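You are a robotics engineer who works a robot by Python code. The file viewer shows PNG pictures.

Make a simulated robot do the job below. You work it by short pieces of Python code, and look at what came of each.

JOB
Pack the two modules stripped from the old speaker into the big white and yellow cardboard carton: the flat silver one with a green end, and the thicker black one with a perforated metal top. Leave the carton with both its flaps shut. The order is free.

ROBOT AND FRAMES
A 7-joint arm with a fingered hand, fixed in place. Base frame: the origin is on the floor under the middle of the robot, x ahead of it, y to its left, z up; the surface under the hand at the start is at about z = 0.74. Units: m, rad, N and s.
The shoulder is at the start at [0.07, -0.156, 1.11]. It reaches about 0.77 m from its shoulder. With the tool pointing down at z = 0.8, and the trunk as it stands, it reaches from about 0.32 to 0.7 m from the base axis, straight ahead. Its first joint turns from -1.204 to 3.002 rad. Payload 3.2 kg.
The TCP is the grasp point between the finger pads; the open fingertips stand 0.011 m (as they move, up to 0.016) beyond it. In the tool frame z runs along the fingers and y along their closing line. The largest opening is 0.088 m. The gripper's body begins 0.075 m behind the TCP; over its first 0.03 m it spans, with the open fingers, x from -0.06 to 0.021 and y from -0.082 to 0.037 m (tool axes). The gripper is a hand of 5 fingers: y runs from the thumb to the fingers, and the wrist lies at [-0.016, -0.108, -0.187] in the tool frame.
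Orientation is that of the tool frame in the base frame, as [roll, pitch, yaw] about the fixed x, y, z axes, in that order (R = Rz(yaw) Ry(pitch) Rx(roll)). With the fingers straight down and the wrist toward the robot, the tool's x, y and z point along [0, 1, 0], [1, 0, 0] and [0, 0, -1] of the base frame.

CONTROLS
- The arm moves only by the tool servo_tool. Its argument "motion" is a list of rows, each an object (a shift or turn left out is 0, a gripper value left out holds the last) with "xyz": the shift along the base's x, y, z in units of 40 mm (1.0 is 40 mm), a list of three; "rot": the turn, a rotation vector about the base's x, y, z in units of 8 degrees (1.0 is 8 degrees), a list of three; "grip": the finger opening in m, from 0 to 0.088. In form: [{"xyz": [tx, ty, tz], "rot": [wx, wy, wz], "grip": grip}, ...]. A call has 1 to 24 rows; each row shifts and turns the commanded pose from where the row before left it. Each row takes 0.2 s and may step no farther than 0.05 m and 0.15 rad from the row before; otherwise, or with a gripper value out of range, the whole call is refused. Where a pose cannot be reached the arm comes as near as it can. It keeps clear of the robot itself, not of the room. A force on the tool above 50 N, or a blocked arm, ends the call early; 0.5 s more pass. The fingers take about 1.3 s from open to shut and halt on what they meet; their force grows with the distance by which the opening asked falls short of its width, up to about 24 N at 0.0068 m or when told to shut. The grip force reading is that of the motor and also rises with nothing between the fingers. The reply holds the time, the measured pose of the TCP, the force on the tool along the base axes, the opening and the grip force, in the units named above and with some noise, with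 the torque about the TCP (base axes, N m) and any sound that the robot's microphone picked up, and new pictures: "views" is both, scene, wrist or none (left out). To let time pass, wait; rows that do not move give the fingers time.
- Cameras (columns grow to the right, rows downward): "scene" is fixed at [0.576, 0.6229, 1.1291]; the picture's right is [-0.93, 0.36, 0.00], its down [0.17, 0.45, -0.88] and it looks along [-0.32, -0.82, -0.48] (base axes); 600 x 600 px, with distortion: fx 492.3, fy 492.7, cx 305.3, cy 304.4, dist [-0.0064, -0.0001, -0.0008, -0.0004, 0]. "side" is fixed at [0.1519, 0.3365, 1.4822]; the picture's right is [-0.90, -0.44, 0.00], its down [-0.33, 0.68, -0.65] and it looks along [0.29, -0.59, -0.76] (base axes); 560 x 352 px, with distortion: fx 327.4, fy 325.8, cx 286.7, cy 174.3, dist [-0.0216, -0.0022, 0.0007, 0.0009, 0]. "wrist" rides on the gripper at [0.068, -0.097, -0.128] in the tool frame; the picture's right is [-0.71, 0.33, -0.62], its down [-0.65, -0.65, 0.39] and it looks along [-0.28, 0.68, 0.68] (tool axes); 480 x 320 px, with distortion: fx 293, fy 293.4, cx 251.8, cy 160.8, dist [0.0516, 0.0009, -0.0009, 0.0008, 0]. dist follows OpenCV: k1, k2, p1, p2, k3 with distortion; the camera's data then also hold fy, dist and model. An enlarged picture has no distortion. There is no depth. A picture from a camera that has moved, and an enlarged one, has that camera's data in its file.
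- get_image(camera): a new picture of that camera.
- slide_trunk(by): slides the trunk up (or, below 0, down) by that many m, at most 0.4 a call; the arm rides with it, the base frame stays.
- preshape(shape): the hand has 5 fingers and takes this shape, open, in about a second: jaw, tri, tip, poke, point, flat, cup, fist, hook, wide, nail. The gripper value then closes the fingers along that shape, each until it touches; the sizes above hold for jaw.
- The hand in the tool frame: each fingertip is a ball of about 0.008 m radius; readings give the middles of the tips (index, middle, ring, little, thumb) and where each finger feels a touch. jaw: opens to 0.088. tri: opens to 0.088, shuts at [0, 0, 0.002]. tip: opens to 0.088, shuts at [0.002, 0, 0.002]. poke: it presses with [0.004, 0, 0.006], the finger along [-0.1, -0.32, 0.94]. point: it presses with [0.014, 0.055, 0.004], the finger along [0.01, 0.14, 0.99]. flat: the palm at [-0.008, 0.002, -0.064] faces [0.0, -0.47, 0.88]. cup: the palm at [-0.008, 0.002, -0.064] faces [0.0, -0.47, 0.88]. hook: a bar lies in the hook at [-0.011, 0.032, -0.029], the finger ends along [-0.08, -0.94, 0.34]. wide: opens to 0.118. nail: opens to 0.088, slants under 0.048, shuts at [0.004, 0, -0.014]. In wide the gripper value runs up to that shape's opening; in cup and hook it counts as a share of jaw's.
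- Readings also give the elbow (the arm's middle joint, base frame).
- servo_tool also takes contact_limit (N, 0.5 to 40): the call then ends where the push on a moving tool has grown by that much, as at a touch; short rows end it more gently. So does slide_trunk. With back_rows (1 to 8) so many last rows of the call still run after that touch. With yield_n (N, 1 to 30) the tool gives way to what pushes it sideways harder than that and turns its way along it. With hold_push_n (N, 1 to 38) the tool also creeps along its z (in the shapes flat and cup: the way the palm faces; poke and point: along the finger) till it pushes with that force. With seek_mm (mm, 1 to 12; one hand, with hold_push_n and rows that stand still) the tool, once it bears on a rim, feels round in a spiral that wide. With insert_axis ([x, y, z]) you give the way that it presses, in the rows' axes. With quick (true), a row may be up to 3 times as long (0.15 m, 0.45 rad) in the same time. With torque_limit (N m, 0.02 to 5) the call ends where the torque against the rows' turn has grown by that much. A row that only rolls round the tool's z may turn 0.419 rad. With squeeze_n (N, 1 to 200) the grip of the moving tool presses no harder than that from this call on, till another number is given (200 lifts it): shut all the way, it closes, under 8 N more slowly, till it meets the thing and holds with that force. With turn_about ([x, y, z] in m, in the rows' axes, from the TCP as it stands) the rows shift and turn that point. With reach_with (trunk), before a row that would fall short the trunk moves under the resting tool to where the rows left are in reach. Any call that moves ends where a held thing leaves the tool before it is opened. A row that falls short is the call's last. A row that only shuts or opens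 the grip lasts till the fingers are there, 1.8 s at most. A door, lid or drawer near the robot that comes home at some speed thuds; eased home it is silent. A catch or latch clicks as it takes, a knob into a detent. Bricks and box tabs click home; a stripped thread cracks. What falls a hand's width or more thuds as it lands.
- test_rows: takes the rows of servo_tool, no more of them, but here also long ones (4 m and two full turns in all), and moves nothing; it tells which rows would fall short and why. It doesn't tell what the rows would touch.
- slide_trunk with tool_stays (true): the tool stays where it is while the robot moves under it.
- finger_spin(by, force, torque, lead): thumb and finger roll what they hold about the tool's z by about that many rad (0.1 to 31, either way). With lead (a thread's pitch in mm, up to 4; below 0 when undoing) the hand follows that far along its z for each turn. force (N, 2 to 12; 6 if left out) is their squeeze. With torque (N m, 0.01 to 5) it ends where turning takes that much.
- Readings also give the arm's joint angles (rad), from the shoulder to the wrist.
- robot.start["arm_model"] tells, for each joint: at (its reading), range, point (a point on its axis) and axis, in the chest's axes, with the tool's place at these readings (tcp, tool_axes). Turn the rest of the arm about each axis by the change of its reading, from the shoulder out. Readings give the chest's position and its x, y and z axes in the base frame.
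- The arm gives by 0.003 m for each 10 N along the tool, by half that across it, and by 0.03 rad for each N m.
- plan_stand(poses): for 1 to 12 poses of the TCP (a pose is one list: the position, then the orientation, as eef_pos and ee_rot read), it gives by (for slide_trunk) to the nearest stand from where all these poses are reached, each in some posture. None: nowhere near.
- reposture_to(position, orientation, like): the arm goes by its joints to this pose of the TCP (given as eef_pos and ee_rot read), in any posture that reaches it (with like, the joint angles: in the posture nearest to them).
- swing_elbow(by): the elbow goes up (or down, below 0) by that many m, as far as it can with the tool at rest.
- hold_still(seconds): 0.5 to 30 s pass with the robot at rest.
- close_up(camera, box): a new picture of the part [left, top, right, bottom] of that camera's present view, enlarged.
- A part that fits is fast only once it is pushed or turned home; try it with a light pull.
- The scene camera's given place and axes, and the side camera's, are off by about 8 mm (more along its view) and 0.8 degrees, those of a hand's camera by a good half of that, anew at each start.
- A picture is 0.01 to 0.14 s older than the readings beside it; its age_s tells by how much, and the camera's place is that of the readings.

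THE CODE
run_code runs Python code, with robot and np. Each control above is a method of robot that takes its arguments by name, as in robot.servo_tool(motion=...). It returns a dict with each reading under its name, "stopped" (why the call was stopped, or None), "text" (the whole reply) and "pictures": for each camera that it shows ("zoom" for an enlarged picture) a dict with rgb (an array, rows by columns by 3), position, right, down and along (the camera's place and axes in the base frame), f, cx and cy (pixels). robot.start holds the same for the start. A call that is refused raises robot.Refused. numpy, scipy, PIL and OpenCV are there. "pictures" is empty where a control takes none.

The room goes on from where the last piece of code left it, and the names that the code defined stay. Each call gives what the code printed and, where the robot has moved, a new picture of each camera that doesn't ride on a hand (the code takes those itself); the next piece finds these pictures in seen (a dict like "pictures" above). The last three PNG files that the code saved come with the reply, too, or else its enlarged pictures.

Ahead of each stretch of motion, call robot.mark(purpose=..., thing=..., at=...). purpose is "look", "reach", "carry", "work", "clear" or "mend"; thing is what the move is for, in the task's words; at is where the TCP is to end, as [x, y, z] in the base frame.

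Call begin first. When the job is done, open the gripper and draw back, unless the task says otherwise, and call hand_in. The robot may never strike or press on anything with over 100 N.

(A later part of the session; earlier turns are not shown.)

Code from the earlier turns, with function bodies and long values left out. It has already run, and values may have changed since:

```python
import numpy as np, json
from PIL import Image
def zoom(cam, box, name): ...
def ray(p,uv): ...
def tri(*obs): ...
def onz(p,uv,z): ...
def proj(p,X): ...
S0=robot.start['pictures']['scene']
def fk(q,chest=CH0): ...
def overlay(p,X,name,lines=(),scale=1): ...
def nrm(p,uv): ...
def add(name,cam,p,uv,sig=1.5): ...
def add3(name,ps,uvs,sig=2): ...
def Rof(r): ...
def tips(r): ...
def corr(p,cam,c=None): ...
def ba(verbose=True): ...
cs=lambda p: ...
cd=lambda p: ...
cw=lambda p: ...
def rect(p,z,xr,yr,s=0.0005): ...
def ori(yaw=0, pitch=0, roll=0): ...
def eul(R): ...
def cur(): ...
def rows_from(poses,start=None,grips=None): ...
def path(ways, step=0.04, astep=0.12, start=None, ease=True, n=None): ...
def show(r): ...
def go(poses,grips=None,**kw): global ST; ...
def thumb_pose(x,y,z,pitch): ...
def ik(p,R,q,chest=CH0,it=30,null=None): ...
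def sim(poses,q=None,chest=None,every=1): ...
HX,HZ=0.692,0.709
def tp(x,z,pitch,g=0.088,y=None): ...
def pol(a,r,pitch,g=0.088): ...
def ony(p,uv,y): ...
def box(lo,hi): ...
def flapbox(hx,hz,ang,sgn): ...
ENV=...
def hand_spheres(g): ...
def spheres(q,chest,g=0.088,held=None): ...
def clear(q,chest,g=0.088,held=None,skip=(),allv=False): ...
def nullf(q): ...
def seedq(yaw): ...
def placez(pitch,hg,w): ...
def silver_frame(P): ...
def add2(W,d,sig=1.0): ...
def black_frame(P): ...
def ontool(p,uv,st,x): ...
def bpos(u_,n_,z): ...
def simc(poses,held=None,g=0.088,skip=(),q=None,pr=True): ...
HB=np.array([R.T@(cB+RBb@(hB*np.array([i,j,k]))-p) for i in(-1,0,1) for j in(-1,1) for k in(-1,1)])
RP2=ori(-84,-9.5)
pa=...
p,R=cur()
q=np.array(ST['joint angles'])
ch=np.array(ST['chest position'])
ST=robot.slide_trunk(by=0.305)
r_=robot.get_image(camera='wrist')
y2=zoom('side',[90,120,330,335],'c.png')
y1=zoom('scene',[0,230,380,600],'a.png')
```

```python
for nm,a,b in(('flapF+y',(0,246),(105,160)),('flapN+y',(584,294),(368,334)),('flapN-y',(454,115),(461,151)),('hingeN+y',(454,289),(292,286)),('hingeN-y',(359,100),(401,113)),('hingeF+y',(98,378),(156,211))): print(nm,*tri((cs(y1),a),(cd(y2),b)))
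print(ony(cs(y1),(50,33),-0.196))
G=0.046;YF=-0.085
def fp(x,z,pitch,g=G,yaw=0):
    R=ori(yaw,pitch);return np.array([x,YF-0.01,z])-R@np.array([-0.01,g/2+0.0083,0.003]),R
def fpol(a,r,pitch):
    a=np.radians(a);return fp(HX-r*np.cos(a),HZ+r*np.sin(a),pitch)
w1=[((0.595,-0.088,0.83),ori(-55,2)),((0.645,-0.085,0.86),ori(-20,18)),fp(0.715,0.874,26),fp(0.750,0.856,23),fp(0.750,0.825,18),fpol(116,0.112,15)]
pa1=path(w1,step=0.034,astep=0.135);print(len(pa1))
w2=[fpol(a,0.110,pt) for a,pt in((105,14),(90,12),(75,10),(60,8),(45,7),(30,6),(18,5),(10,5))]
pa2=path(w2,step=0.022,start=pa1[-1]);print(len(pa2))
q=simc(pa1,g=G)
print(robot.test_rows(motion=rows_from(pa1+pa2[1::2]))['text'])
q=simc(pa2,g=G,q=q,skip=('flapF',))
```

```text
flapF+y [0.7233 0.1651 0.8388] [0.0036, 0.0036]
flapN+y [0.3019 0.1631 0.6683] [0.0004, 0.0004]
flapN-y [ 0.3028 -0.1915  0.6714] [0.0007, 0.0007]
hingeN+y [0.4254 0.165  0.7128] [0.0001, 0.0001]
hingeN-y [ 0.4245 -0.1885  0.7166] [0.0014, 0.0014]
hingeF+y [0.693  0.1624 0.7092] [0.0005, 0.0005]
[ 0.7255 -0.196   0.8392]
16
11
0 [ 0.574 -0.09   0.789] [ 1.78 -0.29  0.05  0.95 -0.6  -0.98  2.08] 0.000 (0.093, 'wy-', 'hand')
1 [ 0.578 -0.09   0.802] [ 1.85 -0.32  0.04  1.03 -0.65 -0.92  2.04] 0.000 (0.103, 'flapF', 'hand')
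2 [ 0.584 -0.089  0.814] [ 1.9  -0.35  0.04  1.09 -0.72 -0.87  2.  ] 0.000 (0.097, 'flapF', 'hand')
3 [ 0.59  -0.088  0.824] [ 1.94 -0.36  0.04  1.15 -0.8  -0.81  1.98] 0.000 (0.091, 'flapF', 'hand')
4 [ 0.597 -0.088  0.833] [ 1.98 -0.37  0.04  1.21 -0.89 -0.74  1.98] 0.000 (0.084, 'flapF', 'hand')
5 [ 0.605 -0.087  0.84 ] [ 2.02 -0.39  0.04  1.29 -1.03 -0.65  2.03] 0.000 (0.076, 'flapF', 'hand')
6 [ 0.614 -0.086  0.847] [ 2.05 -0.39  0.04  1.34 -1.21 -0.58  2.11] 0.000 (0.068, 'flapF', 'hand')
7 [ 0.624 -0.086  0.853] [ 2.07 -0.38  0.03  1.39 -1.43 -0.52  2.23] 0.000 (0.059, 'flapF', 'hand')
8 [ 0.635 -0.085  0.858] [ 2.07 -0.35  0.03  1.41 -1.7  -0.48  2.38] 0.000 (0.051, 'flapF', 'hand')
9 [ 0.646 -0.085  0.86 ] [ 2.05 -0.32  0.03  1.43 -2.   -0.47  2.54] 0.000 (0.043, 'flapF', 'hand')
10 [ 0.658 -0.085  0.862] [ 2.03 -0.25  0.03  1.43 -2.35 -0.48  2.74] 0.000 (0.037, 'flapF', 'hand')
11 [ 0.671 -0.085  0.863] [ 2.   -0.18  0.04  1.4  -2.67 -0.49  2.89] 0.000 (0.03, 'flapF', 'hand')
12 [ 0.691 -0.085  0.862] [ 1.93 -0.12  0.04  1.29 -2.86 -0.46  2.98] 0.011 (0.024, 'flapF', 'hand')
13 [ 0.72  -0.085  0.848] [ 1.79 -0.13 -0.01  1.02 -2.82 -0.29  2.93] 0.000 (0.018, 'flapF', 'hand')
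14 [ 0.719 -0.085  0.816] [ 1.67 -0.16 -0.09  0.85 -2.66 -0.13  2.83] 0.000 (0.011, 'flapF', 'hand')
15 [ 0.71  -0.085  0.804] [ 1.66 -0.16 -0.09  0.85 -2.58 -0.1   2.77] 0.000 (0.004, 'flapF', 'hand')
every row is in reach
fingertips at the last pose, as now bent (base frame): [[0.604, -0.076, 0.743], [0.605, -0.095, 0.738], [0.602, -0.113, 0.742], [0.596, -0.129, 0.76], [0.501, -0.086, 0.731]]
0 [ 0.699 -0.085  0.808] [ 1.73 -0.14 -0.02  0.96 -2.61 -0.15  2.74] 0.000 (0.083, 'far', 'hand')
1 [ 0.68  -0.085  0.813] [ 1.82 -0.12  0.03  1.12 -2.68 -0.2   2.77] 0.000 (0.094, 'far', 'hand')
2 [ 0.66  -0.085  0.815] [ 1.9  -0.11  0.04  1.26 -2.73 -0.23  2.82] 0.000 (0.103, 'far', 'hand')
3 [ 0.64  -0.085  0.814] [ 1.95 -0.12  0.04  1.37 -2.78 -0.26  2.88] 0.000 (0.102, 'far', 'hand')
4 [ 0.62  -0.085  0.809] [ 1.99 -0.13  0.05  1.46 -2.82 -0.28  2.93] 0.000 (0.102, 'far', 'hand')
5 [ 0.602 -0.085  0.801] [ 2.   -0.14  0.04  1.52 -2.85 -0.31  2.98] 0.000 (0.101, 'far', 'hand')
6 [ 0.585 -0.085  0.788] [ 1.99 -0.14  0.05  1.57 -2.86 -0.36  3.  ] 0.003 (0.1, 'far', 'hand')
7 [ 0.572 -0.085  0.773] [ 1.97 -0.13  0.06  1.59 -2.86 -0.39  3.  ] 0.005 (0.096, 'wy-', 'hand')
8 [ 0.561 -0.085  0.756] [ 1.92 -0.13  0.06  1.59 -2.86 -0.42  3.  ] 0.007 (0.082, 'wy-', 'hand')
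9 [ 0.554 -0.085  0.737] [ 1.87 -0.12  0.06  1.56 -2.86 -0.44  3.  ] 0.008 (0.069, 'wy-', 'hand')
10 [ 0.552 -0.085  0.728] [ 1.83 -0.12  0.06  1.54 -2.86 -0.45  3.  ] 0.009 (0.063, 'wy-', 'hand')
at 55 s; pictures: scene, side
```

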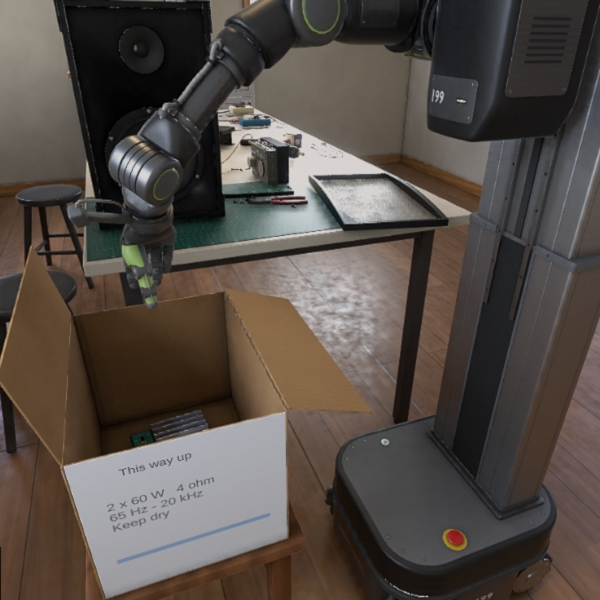

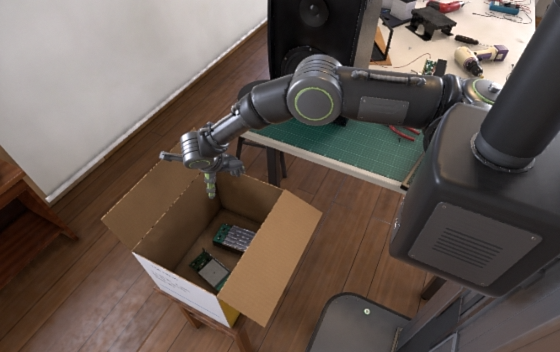

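```python
def fpol(a,r,pitch):
    a=np.radians(a);return fp(HX-r*np.cos(a),HZ+r*np.sin(a),pitch,yaw=5)
w1=[((0.598,-0.088,0.812),ori(-42,-10)),((0.632,-0.086,0.842),ori(2,-5)),fp(0.712,0.872,13,yaw=6),fp(0.750,0.858,19,yaw=6),fp(0.751,0.826,17,yaw=5),fpol(117,0.113,15)]
pa1=path(w1,step=0.034,astep=0.138);print(len(pa1))
w2=[fpol(a,0.110,pt) for a,pt in((105,14),(90,12),(75,10),(60,8),(45,7),(30,6),(18,5),(10,5))]
pa2=path(w2,step=0.022,start=pa1[-1]);print(len(pa2))
q=simc(pa1,g=G)
print(robot.test_rows(motion=rows_from(pa1+pa2[2::3]))['text'])
q=simc(pa2,g=G,q=q,skip=('flapF',))
```

```text
17
11
0 [ 0.574 -0.091  0.785] [ 1.77 -0.28  0.05  0.94 -0.58 -0.97  2.05] 0.000 (0.089, 'wy-', 'hand')
1 [ 0.579 -0.09   0.79 ] [ 1.82 -0.28  0.04  1.01 -0.59 -0.88  1.94] 0.000 (0.092, 'wy-', 'hand')
2 [ 0.583 -0.089  0.796] [ 1.86 -0.28  0.04  1.07 -0.61 -0.8   1.83] 0.000 (0.092, 'flapF', 'hand')
3 [ 0.589 -0.089  0.802] [ 1.9  -0.27  0.04  1.11 -0.63 -0.72  1.72] 0.000 (0.085, 'flapF', 'hand')
4 [ 0.594 -0.088  0.808] [ 1.93 -0.25  0.04  1.15 -0.64 -0.64  1.59] 0.000 (0.078, 'flapF', 'hand')
5 [ 0.599 -0.088  0.813] [ 1.96 -0.23  0.04  1.18 -0.65 -0.57  1.46] 0.000 (0.071, 'flapF', 'hand')
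6 [ 0.604 -0.087  0.818] [ 1.98 -0.22  0.04  1.22 -0.66 -0.48  1.34] 0.000 (0.066, 'flapF', 'hand')
7 [ 0.609 -0.087  0.823] [ 2.   -0.19  0.05  1.25 -0.67 -0.4   1.21] 0.000 (0.062, 'flapF', 'hand')
8 [ 0.614 -0.087  0.828] [ 2.01 -0.16  0.06  1.26 -0.66 -0.34  1.05] 0.000 (0.057, 'flapF', 'hand')
9 [ 0.62  -0.086  0.833] [ 2.02 -0.11  0.09  1.26 -0.63 -0.29  0.85] 0.000 (0.053, 'flapF', 'hand')
10 [ 0.628 -0.086  0.839] [ 2.01 -0.04  0.13  1.23 -0.57 -0.26  0.59] 0.000 (0.048, 'flapF', 'hand')
11 [ 0.641 -0.086  0.849] [ 2.03 -0.04  0.1   1.26 -0.54 -0.14  0.52] 0.000 (0.038, 'flapF', 'hand')
12 [ 0.662 -0.088  0.863] [ 2.04 -0.09  0.02  1.28 -0.53  0.02  0.56] 0.000 (0.027, 'flapF', 'hand')
13 [ 0.689 -0.088  0.867] [ 1.96 -0.14 -0.06  1.2  -0.47  0.15  0.55] 0.000 (0.023, 'flapF', 'hand')
14 [ 0.718 -0.088  0.851] [ 1.8  -0.13 -0.09  0.99 -0.38  0.17  0.47] 0.000 (0.021, 'flapF', 'hand')
15 [ 0.719 -0.088  0.818] [ 1.67 -0.12 -0.08  0.83 -0.34  0.11  0.42] 0.000 (0.012, 'flapF', 'hand')
16 [ 0.712 -0.088  0.804] [ 1.65 -0.11 -0.06  0.83 -0.32  0.09  0.39] 0.000 (0.004, 'flapF', 'hand')
every row is in reach
fingertips at the last pose, as now bent (base frame): [[0.609, -0.074, 0.763], [0.612, -0.093, 0.758], [0.611, -0.111, 0.761], [0.606, -0.129, 0.78], [0.508, -0.093, 0.75]]
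0 [ 0.701 -0.088  0.808] [ 1.72 -0.13 -0.07  0.94 -0.27  0.13  0.35] 0.000 (0.083, 'far', 'hand')
1 [ 0.681 -0.088  0.812] [ 1.81 -0.14 -0.07  1.11 -0.2   0.19  0.3 ] 0.000 (0.093, 'far', 'hand')
2 [ 0.661 -0.088  0.815] [ 1.89 -0.15 -0.05  1.25 -0.17  0.22  0.26] 0.000 (0.103, 'far', 'hand')
3 [ 0.64  -0.088  0.814] [ 1.95 -0.15 -0.04  1.36 -0.13  0.25  0.23] 0.000 (0.102, 'far', 'hand')
4 [ 0.62  -0.088  0.81 ] [ 1.99 -0.16 -0.03  1.45 -0.11  0.28  0.2 ] 0.000 (0.102, 'far', 'hand')
5 [ 0.602 -0.088  0.801] [ 2.   -0.16 -0.02  1.52 -0.09  0.31  0.18] 0.000 (0.101, 'far', 'hand')
6 [ 0.585 -0.088  0.789] [ 1.99 -0.17 -0.02  1.57 -0.06  0.35  0.16] 0.000 (0.1, 'far', 'hand')
7 [ 0.571 -0.088  0.774] [ 1.97 -0.17 -0.01  1.6  -0.04  0.39  0.13] 0.000 (0.098, 'wy-', 'hand')
8 [ 0.561 -0.088  0.756] [ 1.93 -0.17 -0.01  1.59 -0.02  0.41  0.11] 0.000 (0.084, 'wy-', 'hand')
9 [ 0.553 -0.088  0.737] [ 1.87 -0.16 -0.01  1.56 -0.    0.43  0.09] 0.000 (0.071, 'wy-', 'hand')
10 [ 0.551 -0.088  0.728] [ 1.84 -0.15 -0.01  1.54  0.01  0.44  0.07] 0.000 (0.066, 'wy-', 'hand')
at 55 s; pictures: scene, side
```

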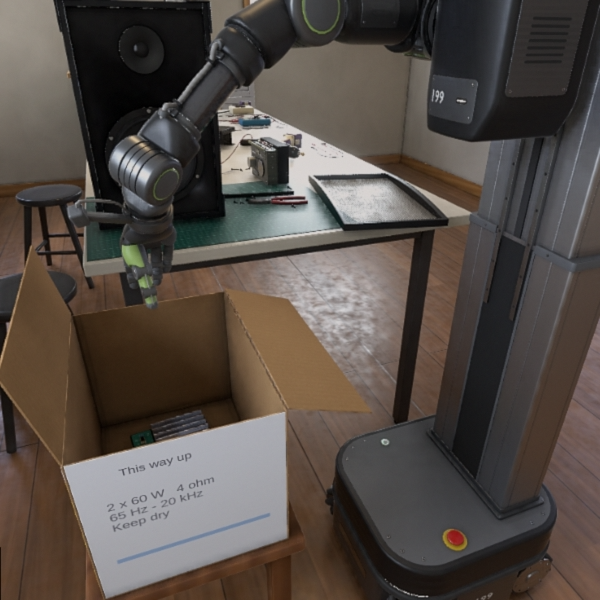

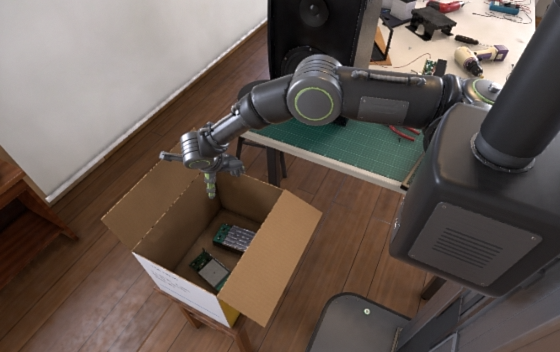

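```python
pa1=path(w1,step=0.024,astep=0.138);print(len(pa1))
gr=list(np.maximum(G,0.088-0.005*np.arange(1,len(pa1)+1)))
gr=[0.08,0.072,0.064,0.056,0.05]+[G]*(len(pa1)-5)
robot.mark(purpose='reach',thing='far flap of the carton',at=[float(v) for v in pa1[-1][0]])
go(pa1,grips=gr,views='wrist');print(tips(ST))
Image.fromarray(ST['pictures']['wrist']['rgb']).resize((960,640),Image.LANCZOS).save('a.png')
y1=zoom('scene',[0,210,130,340],'b.png')
```

```text
19
clock: 58.8
eef_pos: [0.7118, -0.0866, 0.8039]
ee_rot: [2.884, 0.004, 1.659]
wrist_force: [-0.1, 0.7, -0.6]
ft_torque: [0.01, 0.0, 0.03]
gripper_width: 0.0456
gripper_force: 0.0
shape: jaw
fingertips: [[0.0079, 0.0304, 0.0032], [-0.0102, 0.031, 0.0024], [-0.0267, 0.0303, -0.0007], [-0.044, 0.0309, -0.0131], [0.0003, -0.0316, 0.0033]]
touch: [[0.0107, 0.0201, -0.0331], -, -, -, -]
joint angles: [1.635, -0.22, -0.281, 0.826, -0.791, 0.129, 1.084]
elbow: [0.3158, -0.1085, 1.1377]
joints allow a turn about the tool's z of: [0.698, 0.0]
trunk travel left (down, up): [-0.777, 0.063]
chest position: [0.0018, -0.0007, 1.1493]
chest axes: [[1.0, 0.0, -0.0012], [0.0, 1.0, 0.0005], [0.0012, -0.0005, 1.0]]
[[ 0.7412 -0.0761  0.8085]
 [ 0.7432 -0.094   0.8095]
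 [ 0.7432 -0.1106  0.8124]
 [ 0.7421 -0.128   0.8246]
 [ 0.6822 -0.089   0.7927]]
b.png 4.60 times; it has an f, cx and cy of its own 2263.2 1406.0 434.4 (600, 600, 3)
at 59 s; pictures: scene, side, a.png, b.png
```

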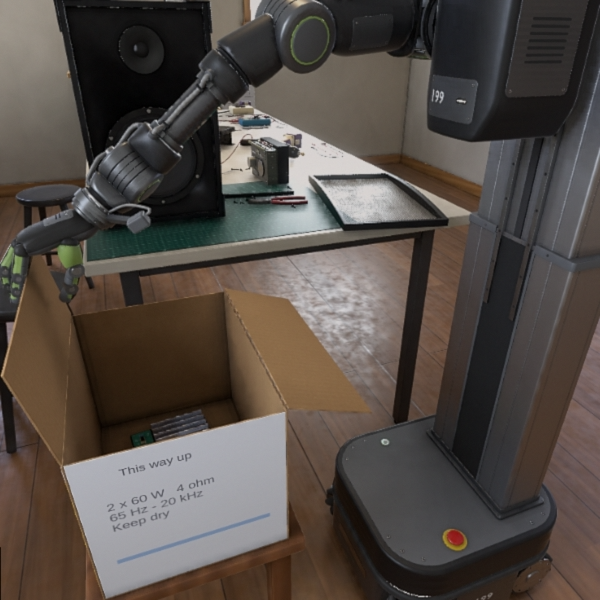

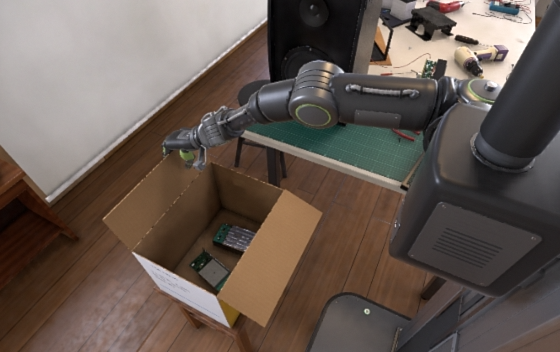

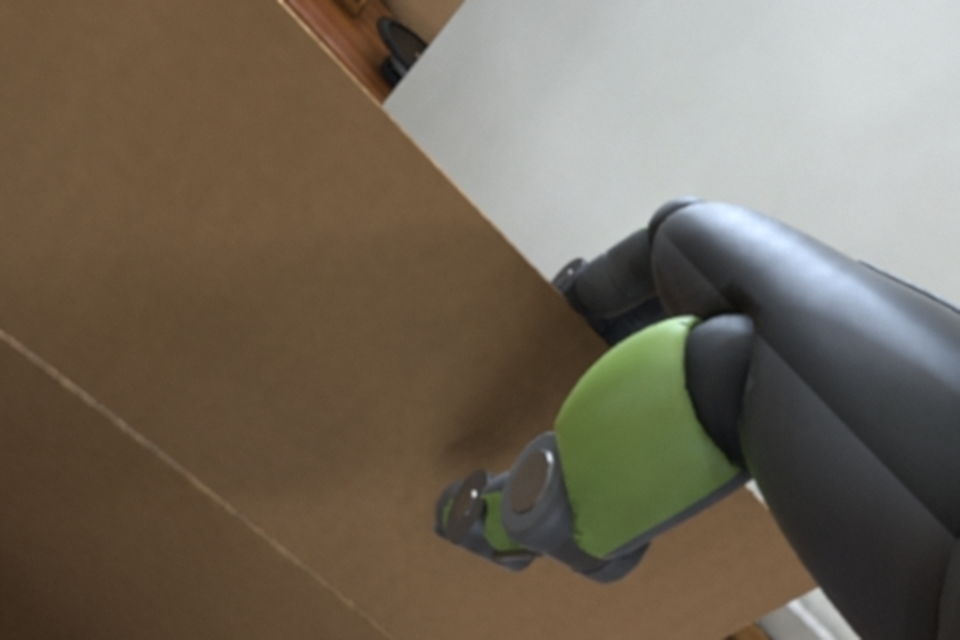

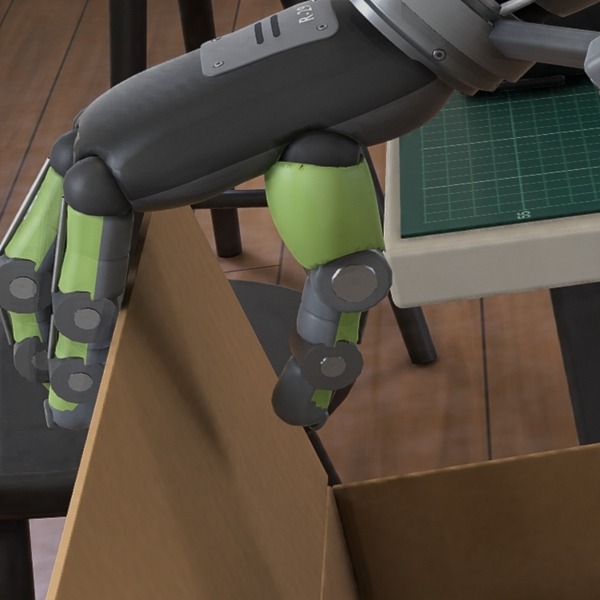

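```python
w2=[fpol(a,r_,pt) for a,r_,pt in((105,0.113,13),(90,0.113,11),(75,0.113,9),(60,0.112,8),(45,0.111,7),(30,0.110,6),(18,0.110,5),(10,0.110,5))]
pa2=path(w2,step=0.02)
end=fp(0.584,0.7195,5,yaw=5)
robot.mark(purpose='work',thing='fold the far flap shut',at=[float(v) for v in end[0]])
go(pa2);print(tips(ST))
y1=zoom('scene',[50,250,310,490],'a.png')
```

```text
clock: 61.5
eef_pos: [0.5512, -0.0889, 0.7292]
ee_rot: [3.048, -0.003, 1.655]
wrist_force: [0.2, 0.2, -0.1]
ft_torque: [0.01, 0.04, 0.02]
gripper_width: 0.0468
gripper_force: 0.0
shape: jaw
fingertips: [[0.0079, 0.0304, 0.0032], [-0.0102, 0.031, 0.0024], [-0.0267, 0.0303, -0.0007], [-0.044, 0.0309, -0.0131], [0.0003, -0.0316, 0.0033]]
joint angles: [1.815, -0.255, -0.101, 1.532, -0.056, 0.456, 0.262]
elbow: [0.3095, -0.0973, 1.1852]
joints allow a turn about the tool's z of: [0.349, -0.524]
trunk travel left (down, up): [-0.777, 0.063]
chest position: [0.0004, 0.0002, 1.1529]
chest axes: [[1.0, 0.0, -0.001], [0.0, 1.0, 0.0006], [0.001, -0.0006, 1.0]]
[[ 0.581  -0.0785  0.7289]
 [ 0.583  -0.0965  0.7297]
 [ 0.5834 -0.113   0.7326]
 [ 0.5843 -0.1303  0.745 ]
 [ 0.5201 -0.0912  0.723 ]]
a.png 2.30 times; it has an f, cx and cy of its own 1133.0 589.0 148.3 (600, 600, 3)
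at 62 s; pictures: scene, side, a.png
```

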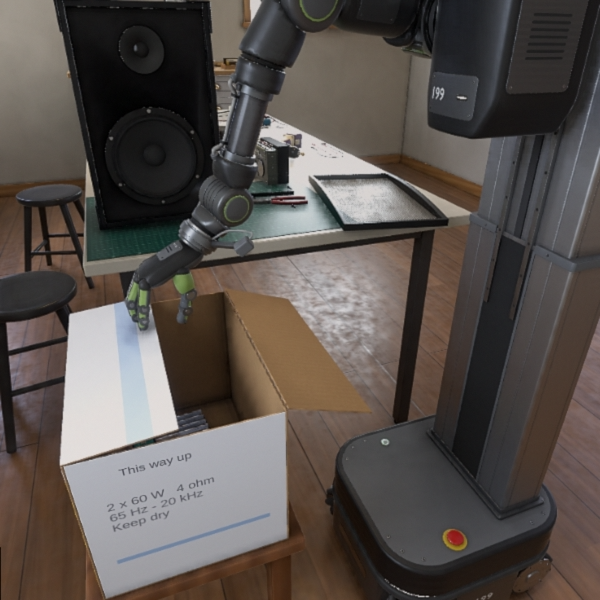

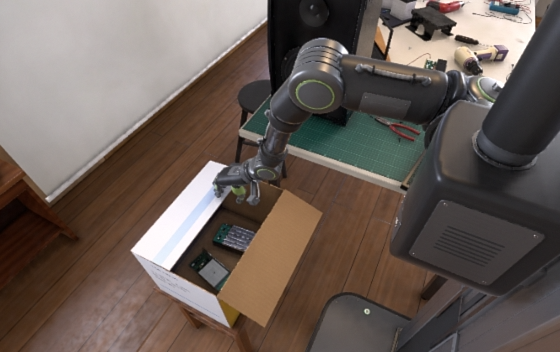

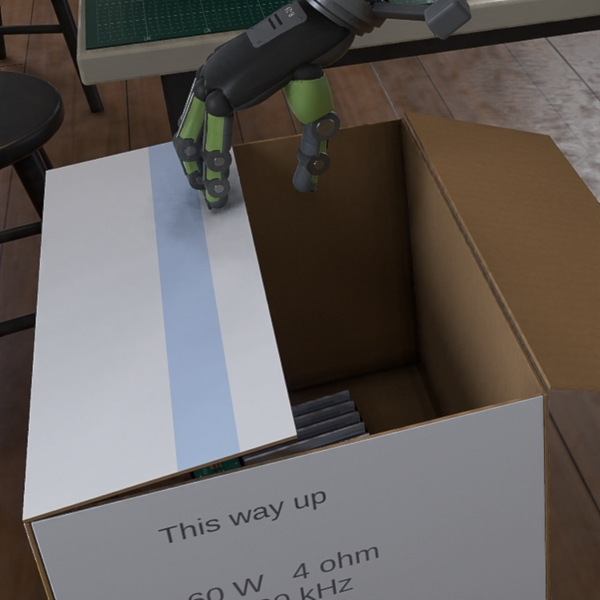

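```python
p,R=cur()
pa=[(p+[0,0,-d],R) for d in(0.004,0.007,0.009,0.011,0.013,0.015)]
go(pa,contact_limit=3.0);print(tips(ST))
y1=zoom('scene',[50,250,310,490],'a.png')
print(ony(cs(y1),(300,454),0.162))
```

```text
clock: 63.3
eef_pos: [0.5518, -0.0894, 0.7195]
ee_rot: [3.046, -0.003, 1.655]
wrist_force: [-0.8, 0.3, 1.6]
ft_torque: [-0.03, -0.1, -0.06]
gripper_width: 0.0463
gripper_force: 0.0
shape: jaw
fingertips: [[0.0079, 0.0304, 0.0032], [-0.0095, 0.0297, 0.0042], [-0.0267, 0.0303, -0.0007], [-0.044, 0.0309, -0.0131], [0.0003, -0.0316, 0.0033]]
touch: [-, [-0.0129, 0.0314, 0.0126], -, -, -]
joint angles: [1.791, -0.202, -0.058, 1.51, -0.014, 0.461, 0.154]
elbow: [0.3128, -0.1065, 1.1774]
joints allow a turn about the tool's z of: [0.349, -0.524]
trunk travel left (down, up): [-0.777, 0.063]
chest position: [0.0006, -0.0014, 1.1512]
chest axes: [[1.0, 0.0, -0.0006], [0.0, 1.0, 0.0007], [0.0006, -0.0007, 1.0]]
heard: thud
stopped in row 6: the force on the tool changed by as much as was asked; the commanded pose now lies on the row's line, as far along as the tool got
[[ 0.5816 -0.079   0.7192]
 [ 0.5825 -0.0963  0.7181]
 [ 0.584  -0.1135  0.723 ]
 [ 0.5849 -0.1308  0.7354]
 [ 0.5207 -0.0917  0.7132]]
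a.png 2.30 times; it has an f, cx and cy of its own 1133.0 589.0 148.3 (600, 600, 3)
[0.562  0.162  0.7071]
at 63 s; pictures: scene, side, a.png
```

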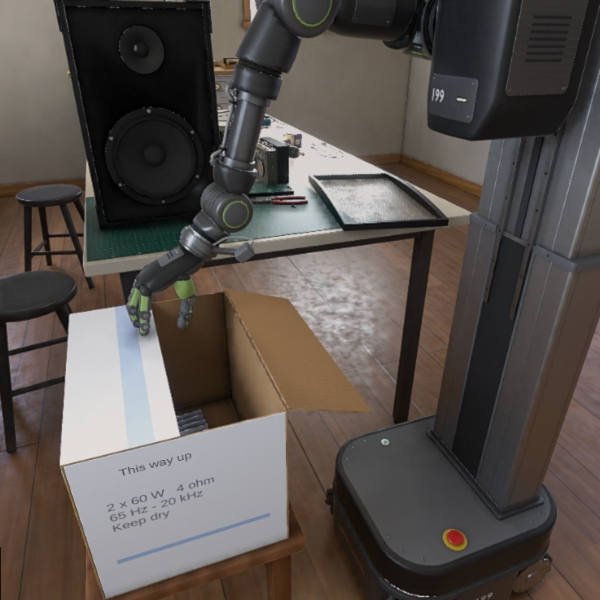

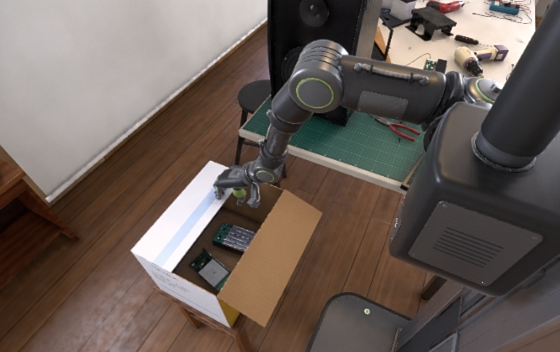

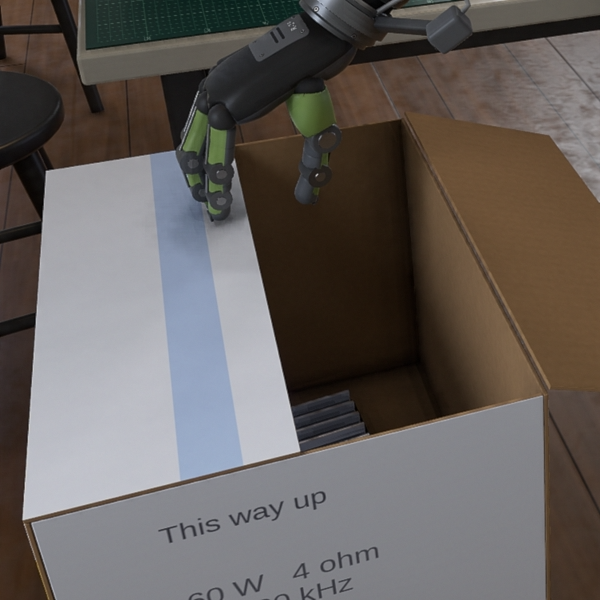

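```python
from scipy.optimize import brentq
f_=lambda z:onz(cs(S0),(433,428),z)[0]-onz(cs(S0),(503,513),z)[0]
for z in(0.2,0.25,0.3,0.35): print(z,onz(cs(S0),(433,428),z),onz(cs(S0),(503,513),z))
ENV['flapF']=flapbox(0.692,0.709,0,1)
p,R=cur()
preN=(np.array([0.186,-0.09,0.636]),ori(0,4))
w3=[(p+[-0.006,0,0.022],R),((0.50,-0.09,0.762),ori(4,5)),((0.38,-0.09,0.762),ori(2,4)),((0.26,-0.09,0.725),ori(0,4)),((0.198,-0.09,0.67),ori(0,4)),preN]
pa3=path(w3,step=0.04);print(len(pa3))
q=simc(pa3,g=G)
NX,NZ=0.426,0.709
FT=np.array([-0.01,0.089,-0.02])
def flat(x,z,pitch,yaw=0):
    R=ori(yaw,pitch);return np.array([x,-0.10,z])-R@FT,R
def npol(a,r,pitch):
    a=np.radians(a);return flat(NX+r*np.cos(a),NZ+r*np.sin(a),pitch)
arcN=[flat(0.328,0.636,5)]+[npol(a,0.108,5) for a in(195,170,140,110,80,50,25,6)]
print(robot.test_rows(motion=rows_from(pa3+arcN))['text'])
```

```text
0.2 [-0.1072 -0.187   0.2   ] [-0.1011  0.0996  0.2   ]
0.25 [-0.0705 -0.1435  0.25  ] [-0.0646  0.1278  0.25  ]
0.3 [-0.0337 -0.0999  0.3   ] [-0.0282  0.1561  0.3   ]
0.35 [ 0.003  -0.0564  0.35  ] [0.0082 0.1843 0.35  ]
13
0 [ 0.547 -0.089  0.739] [ 1.87 -0.17 -0.02  1.59 -0.01  0.46  0.12] 0.000 (0.02, 'flapF', 'hand')
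1 [ 0.517 -0.09   0.759] [ 1.99 -0.19  0.    1.78  0.02  0.53  0.1 ] 0.000 (0.041, 'flapF', 'hand')
2 [ 0.481 -0.09   0.762] [ 2.04 -0.21  0.03  1.94  0.06  0.63  0.1 ] 0.000 (0.044, 'near', 'hand')
3 [ 0.444 -0.09   0.762] [ 2.07 -0.22  0.05  2.07  0.09  0.73  0.09] 0.000 (0.041, 'flapN', 'hand')
4 [ 0.407 -0.09   0.762] [ 2.08 -0.23  0.08  2.19  0.13  0.84  0.09] 0.000 (0.046, 'flapN', 'hand')
5 [ 0.37  -0.09   0.762] [ 2.06 -0.24  0.11  2.3   0.17  0.96  0.09] 0.000 (0.049, 'flapN', 'hand')
6 [ 0.334 -0.09   0.755] [ 1.99 -0.24  0.14  2.37  0.21  1.1   0.08] 0.000 (0.053, 'flapN', 'hand')
7 [ 0.3   -0.09   0.743] [ 1.87 -0.24  0.15  2.39  0.24  1.24  0.08] 0.000 (0.053, 'flapN', 'hand')
8 [ 0.266 -0.09   0.728] [ 1.72 -0.25  0.15  2.38  0.26  1.39  0.08] 0.000 (0.048, 'flapN', 'hand')
9 [ 0.235 -0.09   0.709] [ 1.55 -0.25  0.14  2.34  0.27  1.51  0.08] 0.000 (0.043, 'flapN', 'hand')
10 [ 0.208 -0.09   0.684] [ 1.38 -0.26  0.11  2.25  0.27  1.58  0.08] 0.000 (0.052, 'flapN', 'hand')
11 [ 0.19  -0.09   0.652] [ 1.22 -0.25  0.07  2.11  0.25  1.6   0.07] 0.000 (0.065, 'flapN', 'hand')
12 [ 0.186 -0.09   0.636] [ 1.16 -0.24  0.06  2.04  0.24  1.59  0.06] 0.000 (0.07, 'flapN', 'hand')
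would fall short: row 18 (row 18: joint 4 at its end (1 is at the shoulder); short by 0.027 m and 0.0 rad; another posture of the arm reaches the last pose; with reach_with the robot looks for a place from which the rows are in reach)
fingertips at the last pose, as now bent (base frame): [[0.476, -0.081, 0.691], [0.476, -0.099, 0.69], [0.476, -0.116, 0.694], [0.475, -0.133, 0.707], [0.414, -0.089, 0.686]]
at 63 s; pictures: scene, side
```

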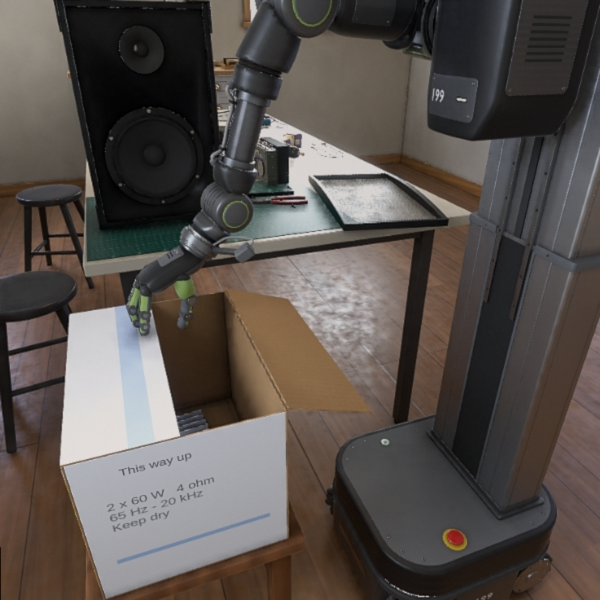

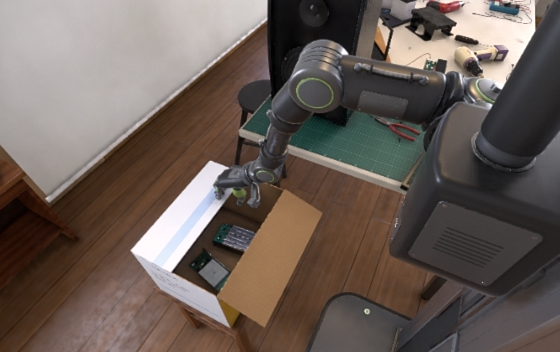

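```python
arcN=[flat(0.328,0.636,6)]+[npol(a,0.108,pt) for a,pt in((195,10),(170,15),(140,21),(110,22),(80,16),(50,5),(25,-4),(6,-8))]
q2=simc(arcN,q=q,skip=('flapN',))
t=robot.test_rows(motion=rows_from(pa3+arcN))['text'];print(t)
if t.startswith('every'):
    robot.mark(purpose='reach',thing='near flap of the carton',at=[float(v) for v in arcN[0][0]])
    go(pa3)
    if not ST['stopped']:
        ST=robot.preshape(shape='flat');print(ST['text']);print(tips(ST))
    y1=zoom('scene',[220,220,480,480],'a.png')
    r_=robot.get_image(camera='wrist');Image.fromarray(r_['pictures']['wrist']['rgb']).resize((960,640),Image.LANCZOS).save('b.png')
```

```text
0 [ 0.242 -0.09   0.607] [ 1.18 -0.21  0.03  1.86  0.21  1.43  0.03] 0.000 (0.123, 'near', 'hand')
1 [ 0.238 -0.09   0.646] [ 1.24 -0.23  0.06  2.01  0.23  1.59  0.05] 0.000 (0.127, 'near', 'hand')
2 [ 0.239 -0.09   0.685] [ 1.29 -0.24  0.08  2.14  0.25  1.75  0.06] 0.000 (0.127, 'near', 'hand')
3 [ 0.267 -0.09   0.728] [ 1.42 -0.24  0.11  2.24  0.27  1.84  0.07] 0.000 (0.106, 'near', 'hand')
4 [ 0.314 -0.09   0.759] [ 1.65 -0.22  0.14  2.32  0.26  1.71  0.05] 0.000 (0.084, 'near', 'hand')
5 [ 0.365 -0.09   0.772] [ 1.92 -0.2   0.15  2.33  0.24  1.34  0.04] 0.000 (0.068, 'near', 'hand')
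6 [ 0.409 -0.09   0.764] [ 2.07 -0.19  0.11  2.2   0.2   0.86  0.03] 0.000 (0.057, 'near', 'hand')
7 [ 0.434 -0.09   0.741] [ 2.04 -0.19  0.07  2.    0.18  0.54  0.03] 0.000 (0.048, 'near', 'hand')
8 [ 0.442 -0.09   0.713] [ 1.93 -0.19  0.04  1.85  0.16  0.42  0.03] 0.000 (0.028, 'near', 'hand')
every row is in reach
fingertips at the last pose, as now bent (base frame): [[0.471, -0.081, 0.704], [0.471, -0.099, 0.703], [0.472, -0.116, 0.707], [0.474, -0.133, 0.72], [0.409, -0.089, 0.713]]
clock: 67.1
eef_pos: [0.1856, -0.0905, 0.6314]
ee_rot: [3.074, -0.001, 1.577]
wrist_force: [-0.1, 0.3, 0.3]
ft_torque: [0.0, 0.0, 0.0]
gripper_width: 0.0463
gripper_force: 0.0
shape: jaw
fingertips: [[0.0079, 0.0304, 0.0032], [-0.0104, 0.0303, 0.0036], [-0.0267, 0.0303, -0.0007], [-0.044, 0.0309, -0.0131], [0.0003, -0.0316, 0.0033]]
joint angles: [1.143, -0.14, 0.096, 2.025, 0.162, 1.602, -0.03]
elbow: [0.2804, -0.1156, 1.0222]
joints allow a turn about the tool's z of: [4.712, -0.698]
trunk travel left (down, up): [-0.777, 0.063]
chest position: [0.0009, -0.0016, 1.1503]
chest axes: [[1.0, 0.0, -0.0001], [0.0, 1.0, 0.0007], [0.0001, -0.0007, 1.0]]
clock: 68.0
eef_pos: [0.1858, -0.0904, 0.6315]
ee_rot: [3.074, -0.001, 1.577]
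wrist_force: [0.1, 0.5, 0.7]
ft_torque: [0.0, 0.0, 0.0]
gripper_width: 0.0
gripper_force: 0.1
shape: flat
fingertips: [[0.0134, 0.0803, -0.0231], [-0.011, 0.0858, -0.0139], [-0.034, 0.0788, -0.0201], [-0.0556, 0.0592, -0.0299], [0.0439, 0.0392, -0.0404]]
joint angles: [1.143, -0.14, 0.096, 2.025, 0.162, 1.602, -0.028]
elbow: [0.2804, -0.1156, 1.0222]
trunk travel left (down, up): [-0.777, 0.063]
chest position: [0.0009, -0.0016, 1.1503]
chest axes: [[1.0, 0.0, -0.0001], [0.0, 1.0, 0.0007], [0.0001, -0.0007, 1.0]]
[[ 0.2643 -0.0765  0.66  ]
 [ 0.2705 -0.1009  0.6512]
 [ 0.2633 -0.1239  0.6568]
 [ 0.2432 -0.1457  0.6653]
 [ 0.2219 -0.0463  0.6745]]
a.png 2.30 times; it has an f, cx and cy of its own 1133.7 196.5 194.4 (600, 600, 3)
at 68 s; pictures: scene, side, a.png, b.png
```

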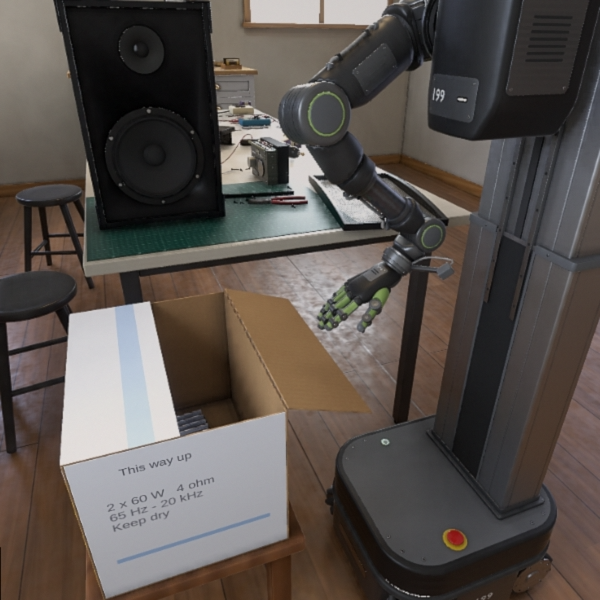

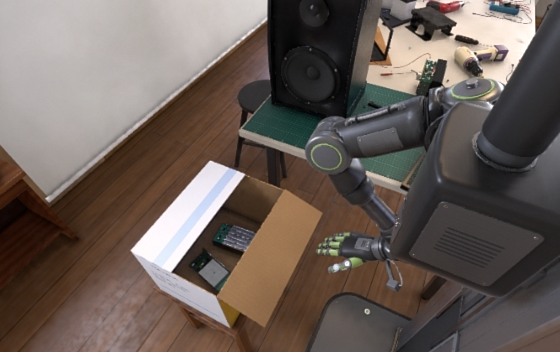

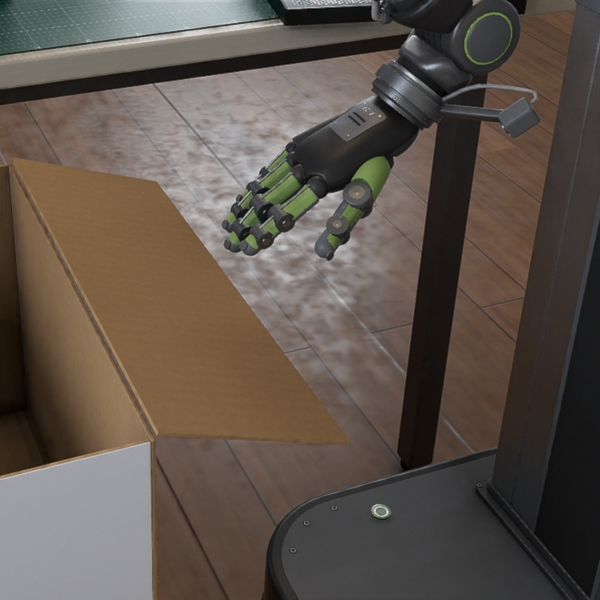

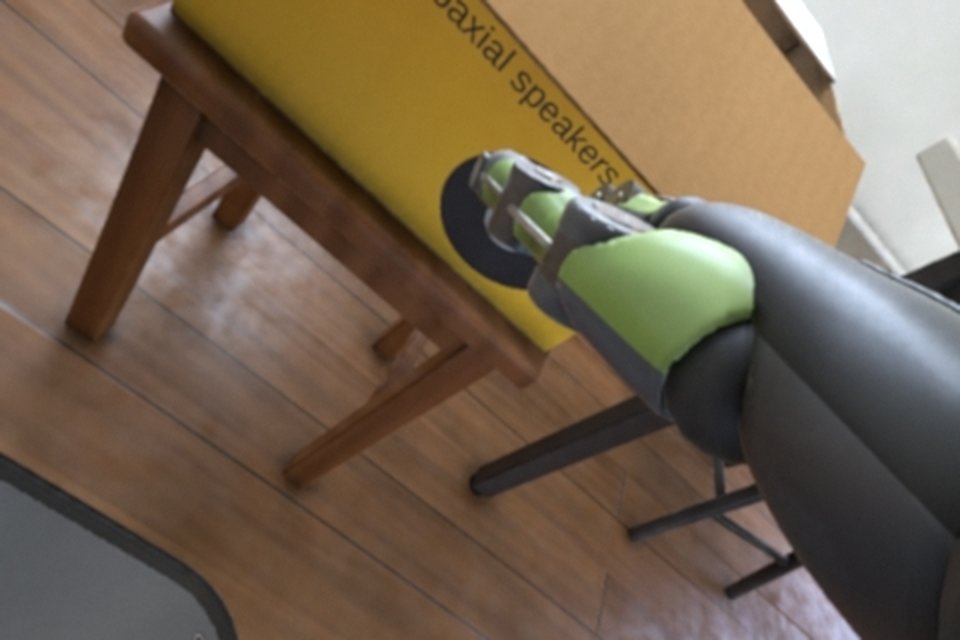

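```python
FT=np.array([-0.011,0.0858,-0.0139])
wA=[flat(0.296,0.640,11),flat(0.326,0.635,18),flat(0.322,0.655,19),npol(196,0.111,19),npol(180,0.109,19),npol(160,0.108,20)]
paA=path(wA,step=0.02,astep=0.09);print(len(paA))
wB_=[npol(a,0.108,pt) for a,pt in((140,21),(120,22),(100,21),(80,17),(60,11),(40,5),(22,1),(11,0))]
paB=path(wB_,step=0.022,start=paA[-1]);print(len(paB))
q=simc(paA+paB,skip=('flapN',))
t=robot.test_rows(motion=rows_from(paA+paB[::2]+[paB[-1]]))['text'];print(t)
if t.startswith('every'):
    robot.mark(purpose='work',thing='fold the near flap shut',at=[float(v) for v in npol(5.5,0.108,0)[0]])
    go(paA);print(tips(ST))
    y1=zoom('scene',[200,200,460,460],'a.png')
```

```text
11
13
0 [ 0.193 -0.09   0.625] [ 1.12 -0.19  0.07  1.97  0.19  1.6   0.01] 0.000 (0.161, 'table', 'wrist')
1 [ 0.208 -0.089  0.614] [ 1.07 -0.2   0.04  1.87  0.21  1.62  0.02] 0.000 (0.157, 'near', 'hand')
2 [ 0.225 -0.089  0.605] [ 1.04 -0.2   0.03  1.79  0.2   1.62  0.02] 0.000 (0.141, 'near', 'hand')
3 [ 0.242 -0.089  0.598] [ 1.01 -0.2   0.02  1.71  0.2   1.62  0.01] 0.000 (0.124, 'near', 'hand')
4 [ 0.247 -0.089  0.604] [ 1.   -0.19  0.02  1.7   0.19  1.67  0.01] 0.000 (0.119, 'near', 'hand')
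5 [ 0.244 -0.089  0.622] [ 1.05 -0.2   0.03  1.79  0.2   1.72  0.02] 0.000 (0.122, 'near', 'hand')
6 [ 0.242 -0.089  0.641] [ 1.1  -0.21  0.04  1.88  0.22  1.76  0.03] 0.000 (0.124, 'near', 'hand')
7 [ 0.241 -0.089  0.659] [ 1.15 -0.22  0.06  1.97  0.23  1.8   0.04] 0.000 (0.126, 'near', 'hand')
8 [ 0.241 -0.089  0.678] [ 1.21 -0.23  0.07  2.06  0.24  1.83  0.05] 0.000 (0.126, 'near', 'hand')
9 [ 0.246 -0.089  0.696] [ 1.27 -0.23  0.09  2.13  0.26  1.85  0.05] 0.000 (0.121, 'near', 'hand')
10 [ 0.249 -0.089  0.704] [ 1.3  -0.24  0.09  2.16  0.26  1.86  0.06] 0.000 (0.119, 'near', 'hand')
11 [ 0.254 -0.089  0.714] [ 1.35 -0.24  0.1   2.2   0.27  1.86  0.06] 0.000 (0.115, 'near', 'hand')
12 [ 0.266 -0.089  0.732] [ 1.43 -0.24  0.12  2.27  0.27  1.85  0.06] 0.000 (0.109, 'near', 'hand')
13 [ 0.281 -0.089  0.747] [ 1.52 -0.23  0.14  2.31  0.28  1.82  0.06] 0.000 (0.102, 'near', 'hand')
14 [ 0.299 -0.089  0.758] [ 1.61 -0.23  0.15  2.34  0.27  1.77  0.05] 0.000 (0.094, 'near', 'hand')
15 [ 0.318 -0.089  0.767] [ 1.71 -0.22  0.16  2.36  0.27  1.68  0.05] 0.000 (0.087, 'near', 'hand')
16 [ 0.339 -0.089  0.773] [ 1.81 -0.21  0.16  2.37  0.26  1.56  0.04] 0.000 (0.08, 'near', 'hand')
17 [ 0.36  -0.089  0.777] [ 1.91 -0.21  0.15  2.35  0.25  1.41  0.04] 0.000 (0.075, 'near', 'hand')
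18 [ 0.382 -0.089  0.776] [ 2.   -0.21  0.14  2.32  0.24  1.22  0.04] 0.000 (0.07, 'near', 'hand')
19 [ 0.402 -0.089  0.771] [ 2.05 -0.21  0.12  2.25  0.22  1.03  0.05] 0.000 (0.066, 'near', 'hand')
20 [ 0.421 -0.089  0.76 ] [ 2.05 -0.22  0.1   2.15  0.2   0.85  0.05] 0.000 (0.062, 'near', 'hand')
21 [ 0.435 -0.089  0.744] [ 2.01 -0.22  0.07  2.04  0.18  0.73  0.06] 0.000 (0.045, 'near', 'hand')
22 [ 0.444 -0.089  0.725] [ 1.95 -0.22  0.05  1.94  0.17  0.65  0.06] 0.000 (0.029, 'near', 'hand')
23 [ 0.446 -0.089  0.716] [ 1.91 -0.22  0.04  1.9   0.17  0.64  0.06] 0.000 (0.024, 'near', 'hand')
every row is in reach
fingertips at the last pose, as now bent (base frame): [[0.525, -0.075, 0.741], [0.53, -0.099, 0.733], [0.524, -0.122, 0.739], [0.504, -0.144, 0.749], [0.485, -0.044, 0.758]]
clock: 70.8
eef_pos: [0.2488, -0.0874, 0.7068]
ee_rot: [2.798, 0.0, 1.568]
wrist_force: [0.0, -1.0, -0.5]
ft_torque: [0.0, 0.02, 0.03]
gripper_width: 0.0
gripper_force: 0.0
shape: flat
fingertips: [[0.0131, 0.0806, -0.0241], [-0.0107, 0.0896, -0.02], [-0.0349, 0.0818, -0.0239], [-0.0581, 0.0628, -0.0339], [0.0365, 0.0429, -0.0425]]
joint angles: [1.304, -0.145, 0.133, 2.171, 0.187, 1.869, -0.028]
elbow: [0.2962, -0.115, 1.0609]
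joints allow a turn about the tool's z of: [4.538, -2.094]
trunk travel left (down, up): [-0.777, 0.063]
chest position: [0.001, -0.0016, 1.1503]
chest axes: [[1.0, 0.0, -0.0002], [0.0, 1.0, 0.0007], [0.0002, -0.0007, 1.0]]
[[ 0.3166 -0.0745  0.7566]
 [ 0.3264 -0.0983  0.7558]
 [ 0.3177 -0.1225  0.7569]
 [ 0.2963 -0.1456  0.7599]
 [ 0.275  -0.051   0.7613]]
a.png 2.30 times; it has an f, cx and cy of its own 1134.1 242.7 240.5 (600, 600, 3)
at 71 s; pictures: scene, side, a.png
```

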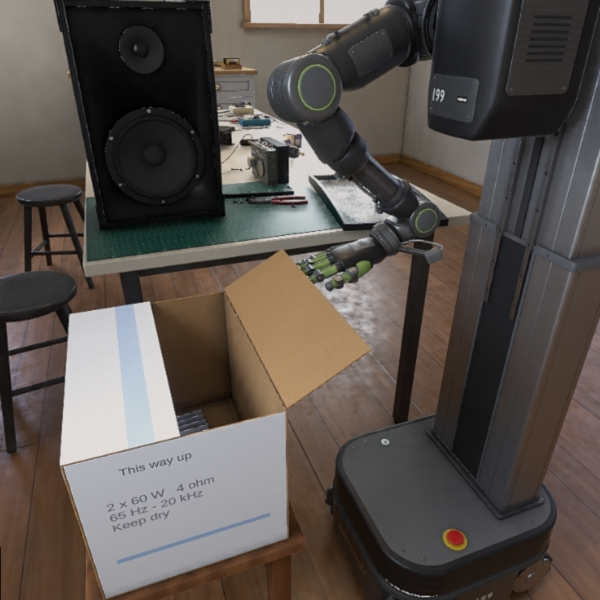

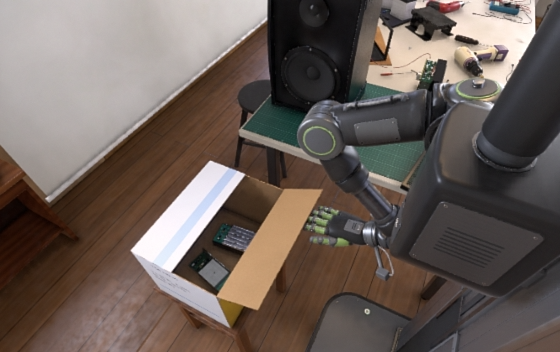

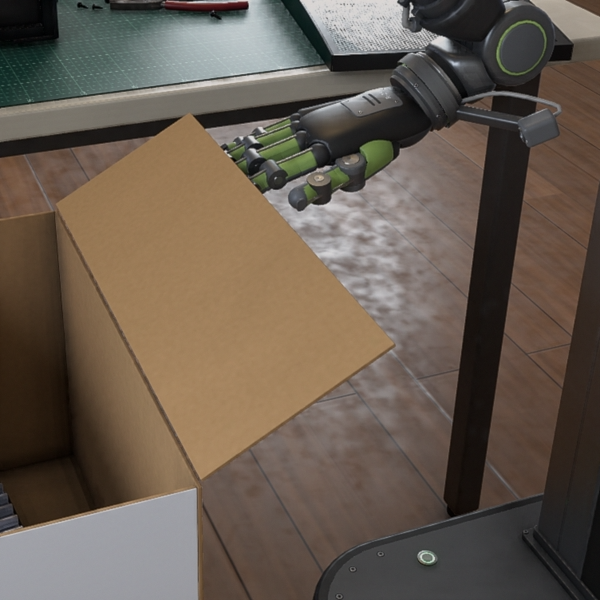

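```python
FT=np.array([-0.0107,0.0896,-0.02])
wB_=[npol(a,0.108,pt) for a,pt in((140,21),(120,22),(100,21),(80,17),(60,11),(40,4),(22,-2),(10,-4))]
paB=path(wB_,step=0.02);print(len(paB))
t=robot.test_rows(motion=rows_from(paB))['text'];print(t)
if t.startswith('every'):
    go(paB);print(tips(ST))
    y1=zoom('scene',[50,250,310,490],'a.png')
```

```text
14
every row is in reach
fingertips at the last pose, as now bent (base frame): [[0.523, -0.077, 0.732], [0.532, -0.101, 0.728], [0.524, -0.125, 0.732], [0.506, -0.148, 0.744], [0.486, -0.053, 0.753]]
clock: 74.2
eef_pos: [0.4413, -0.0894, 0.7144]
ee_rot: [-3.07, 0.001, 1.574]
wrist_force: [0.4, 0.3, 0.2]
ft_torque: [0.0, 0.01, -0.01]
gripper_width: 0.0
gripper_force: 0.1
shape: flat
fingertips: [[0.0131, 0.0806, -0.0241], [-0.0116, 0.0887, -0.0202], [-0.0349, 0.0818, -0.0239], [-0.0581, 0.0628, -0.0339], [0.0365, 0.0429, -0.0425]]
joint angles: [1.909, -0.03, 0.138, 1.888, 0.265, 0.572, -0.229]
elbow: [0.3141, -0.1441, 1.2077]
joints allow a turn about the tool's z of: [2.618, -0.873]
trunk travel left (down, up): [-0.777, 0.063]
chest position: [0.0022, -0.0002, 1.1518]
chest axes: [[1.0, 0.0, -0.0007], [0.0, 1.0, 0.0008], [0.0007, -0.0008, 1.0]]
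[[ 0.5234 -0.076   0.7327]
 [ 0.5313 -0.1007  0.7282]
 [ 0.5247 -0.124   0.7324]
 [ 0.5065 -0.1473  0.7438]
 [ 0.487  -0.0527  0.7537]]
a.png 2.30 times; it has an f, cx and cy of its own 1133.0 589.0 148.3 (600, 600, 3)
at 74 s; pictures: scene, side, a.png
```

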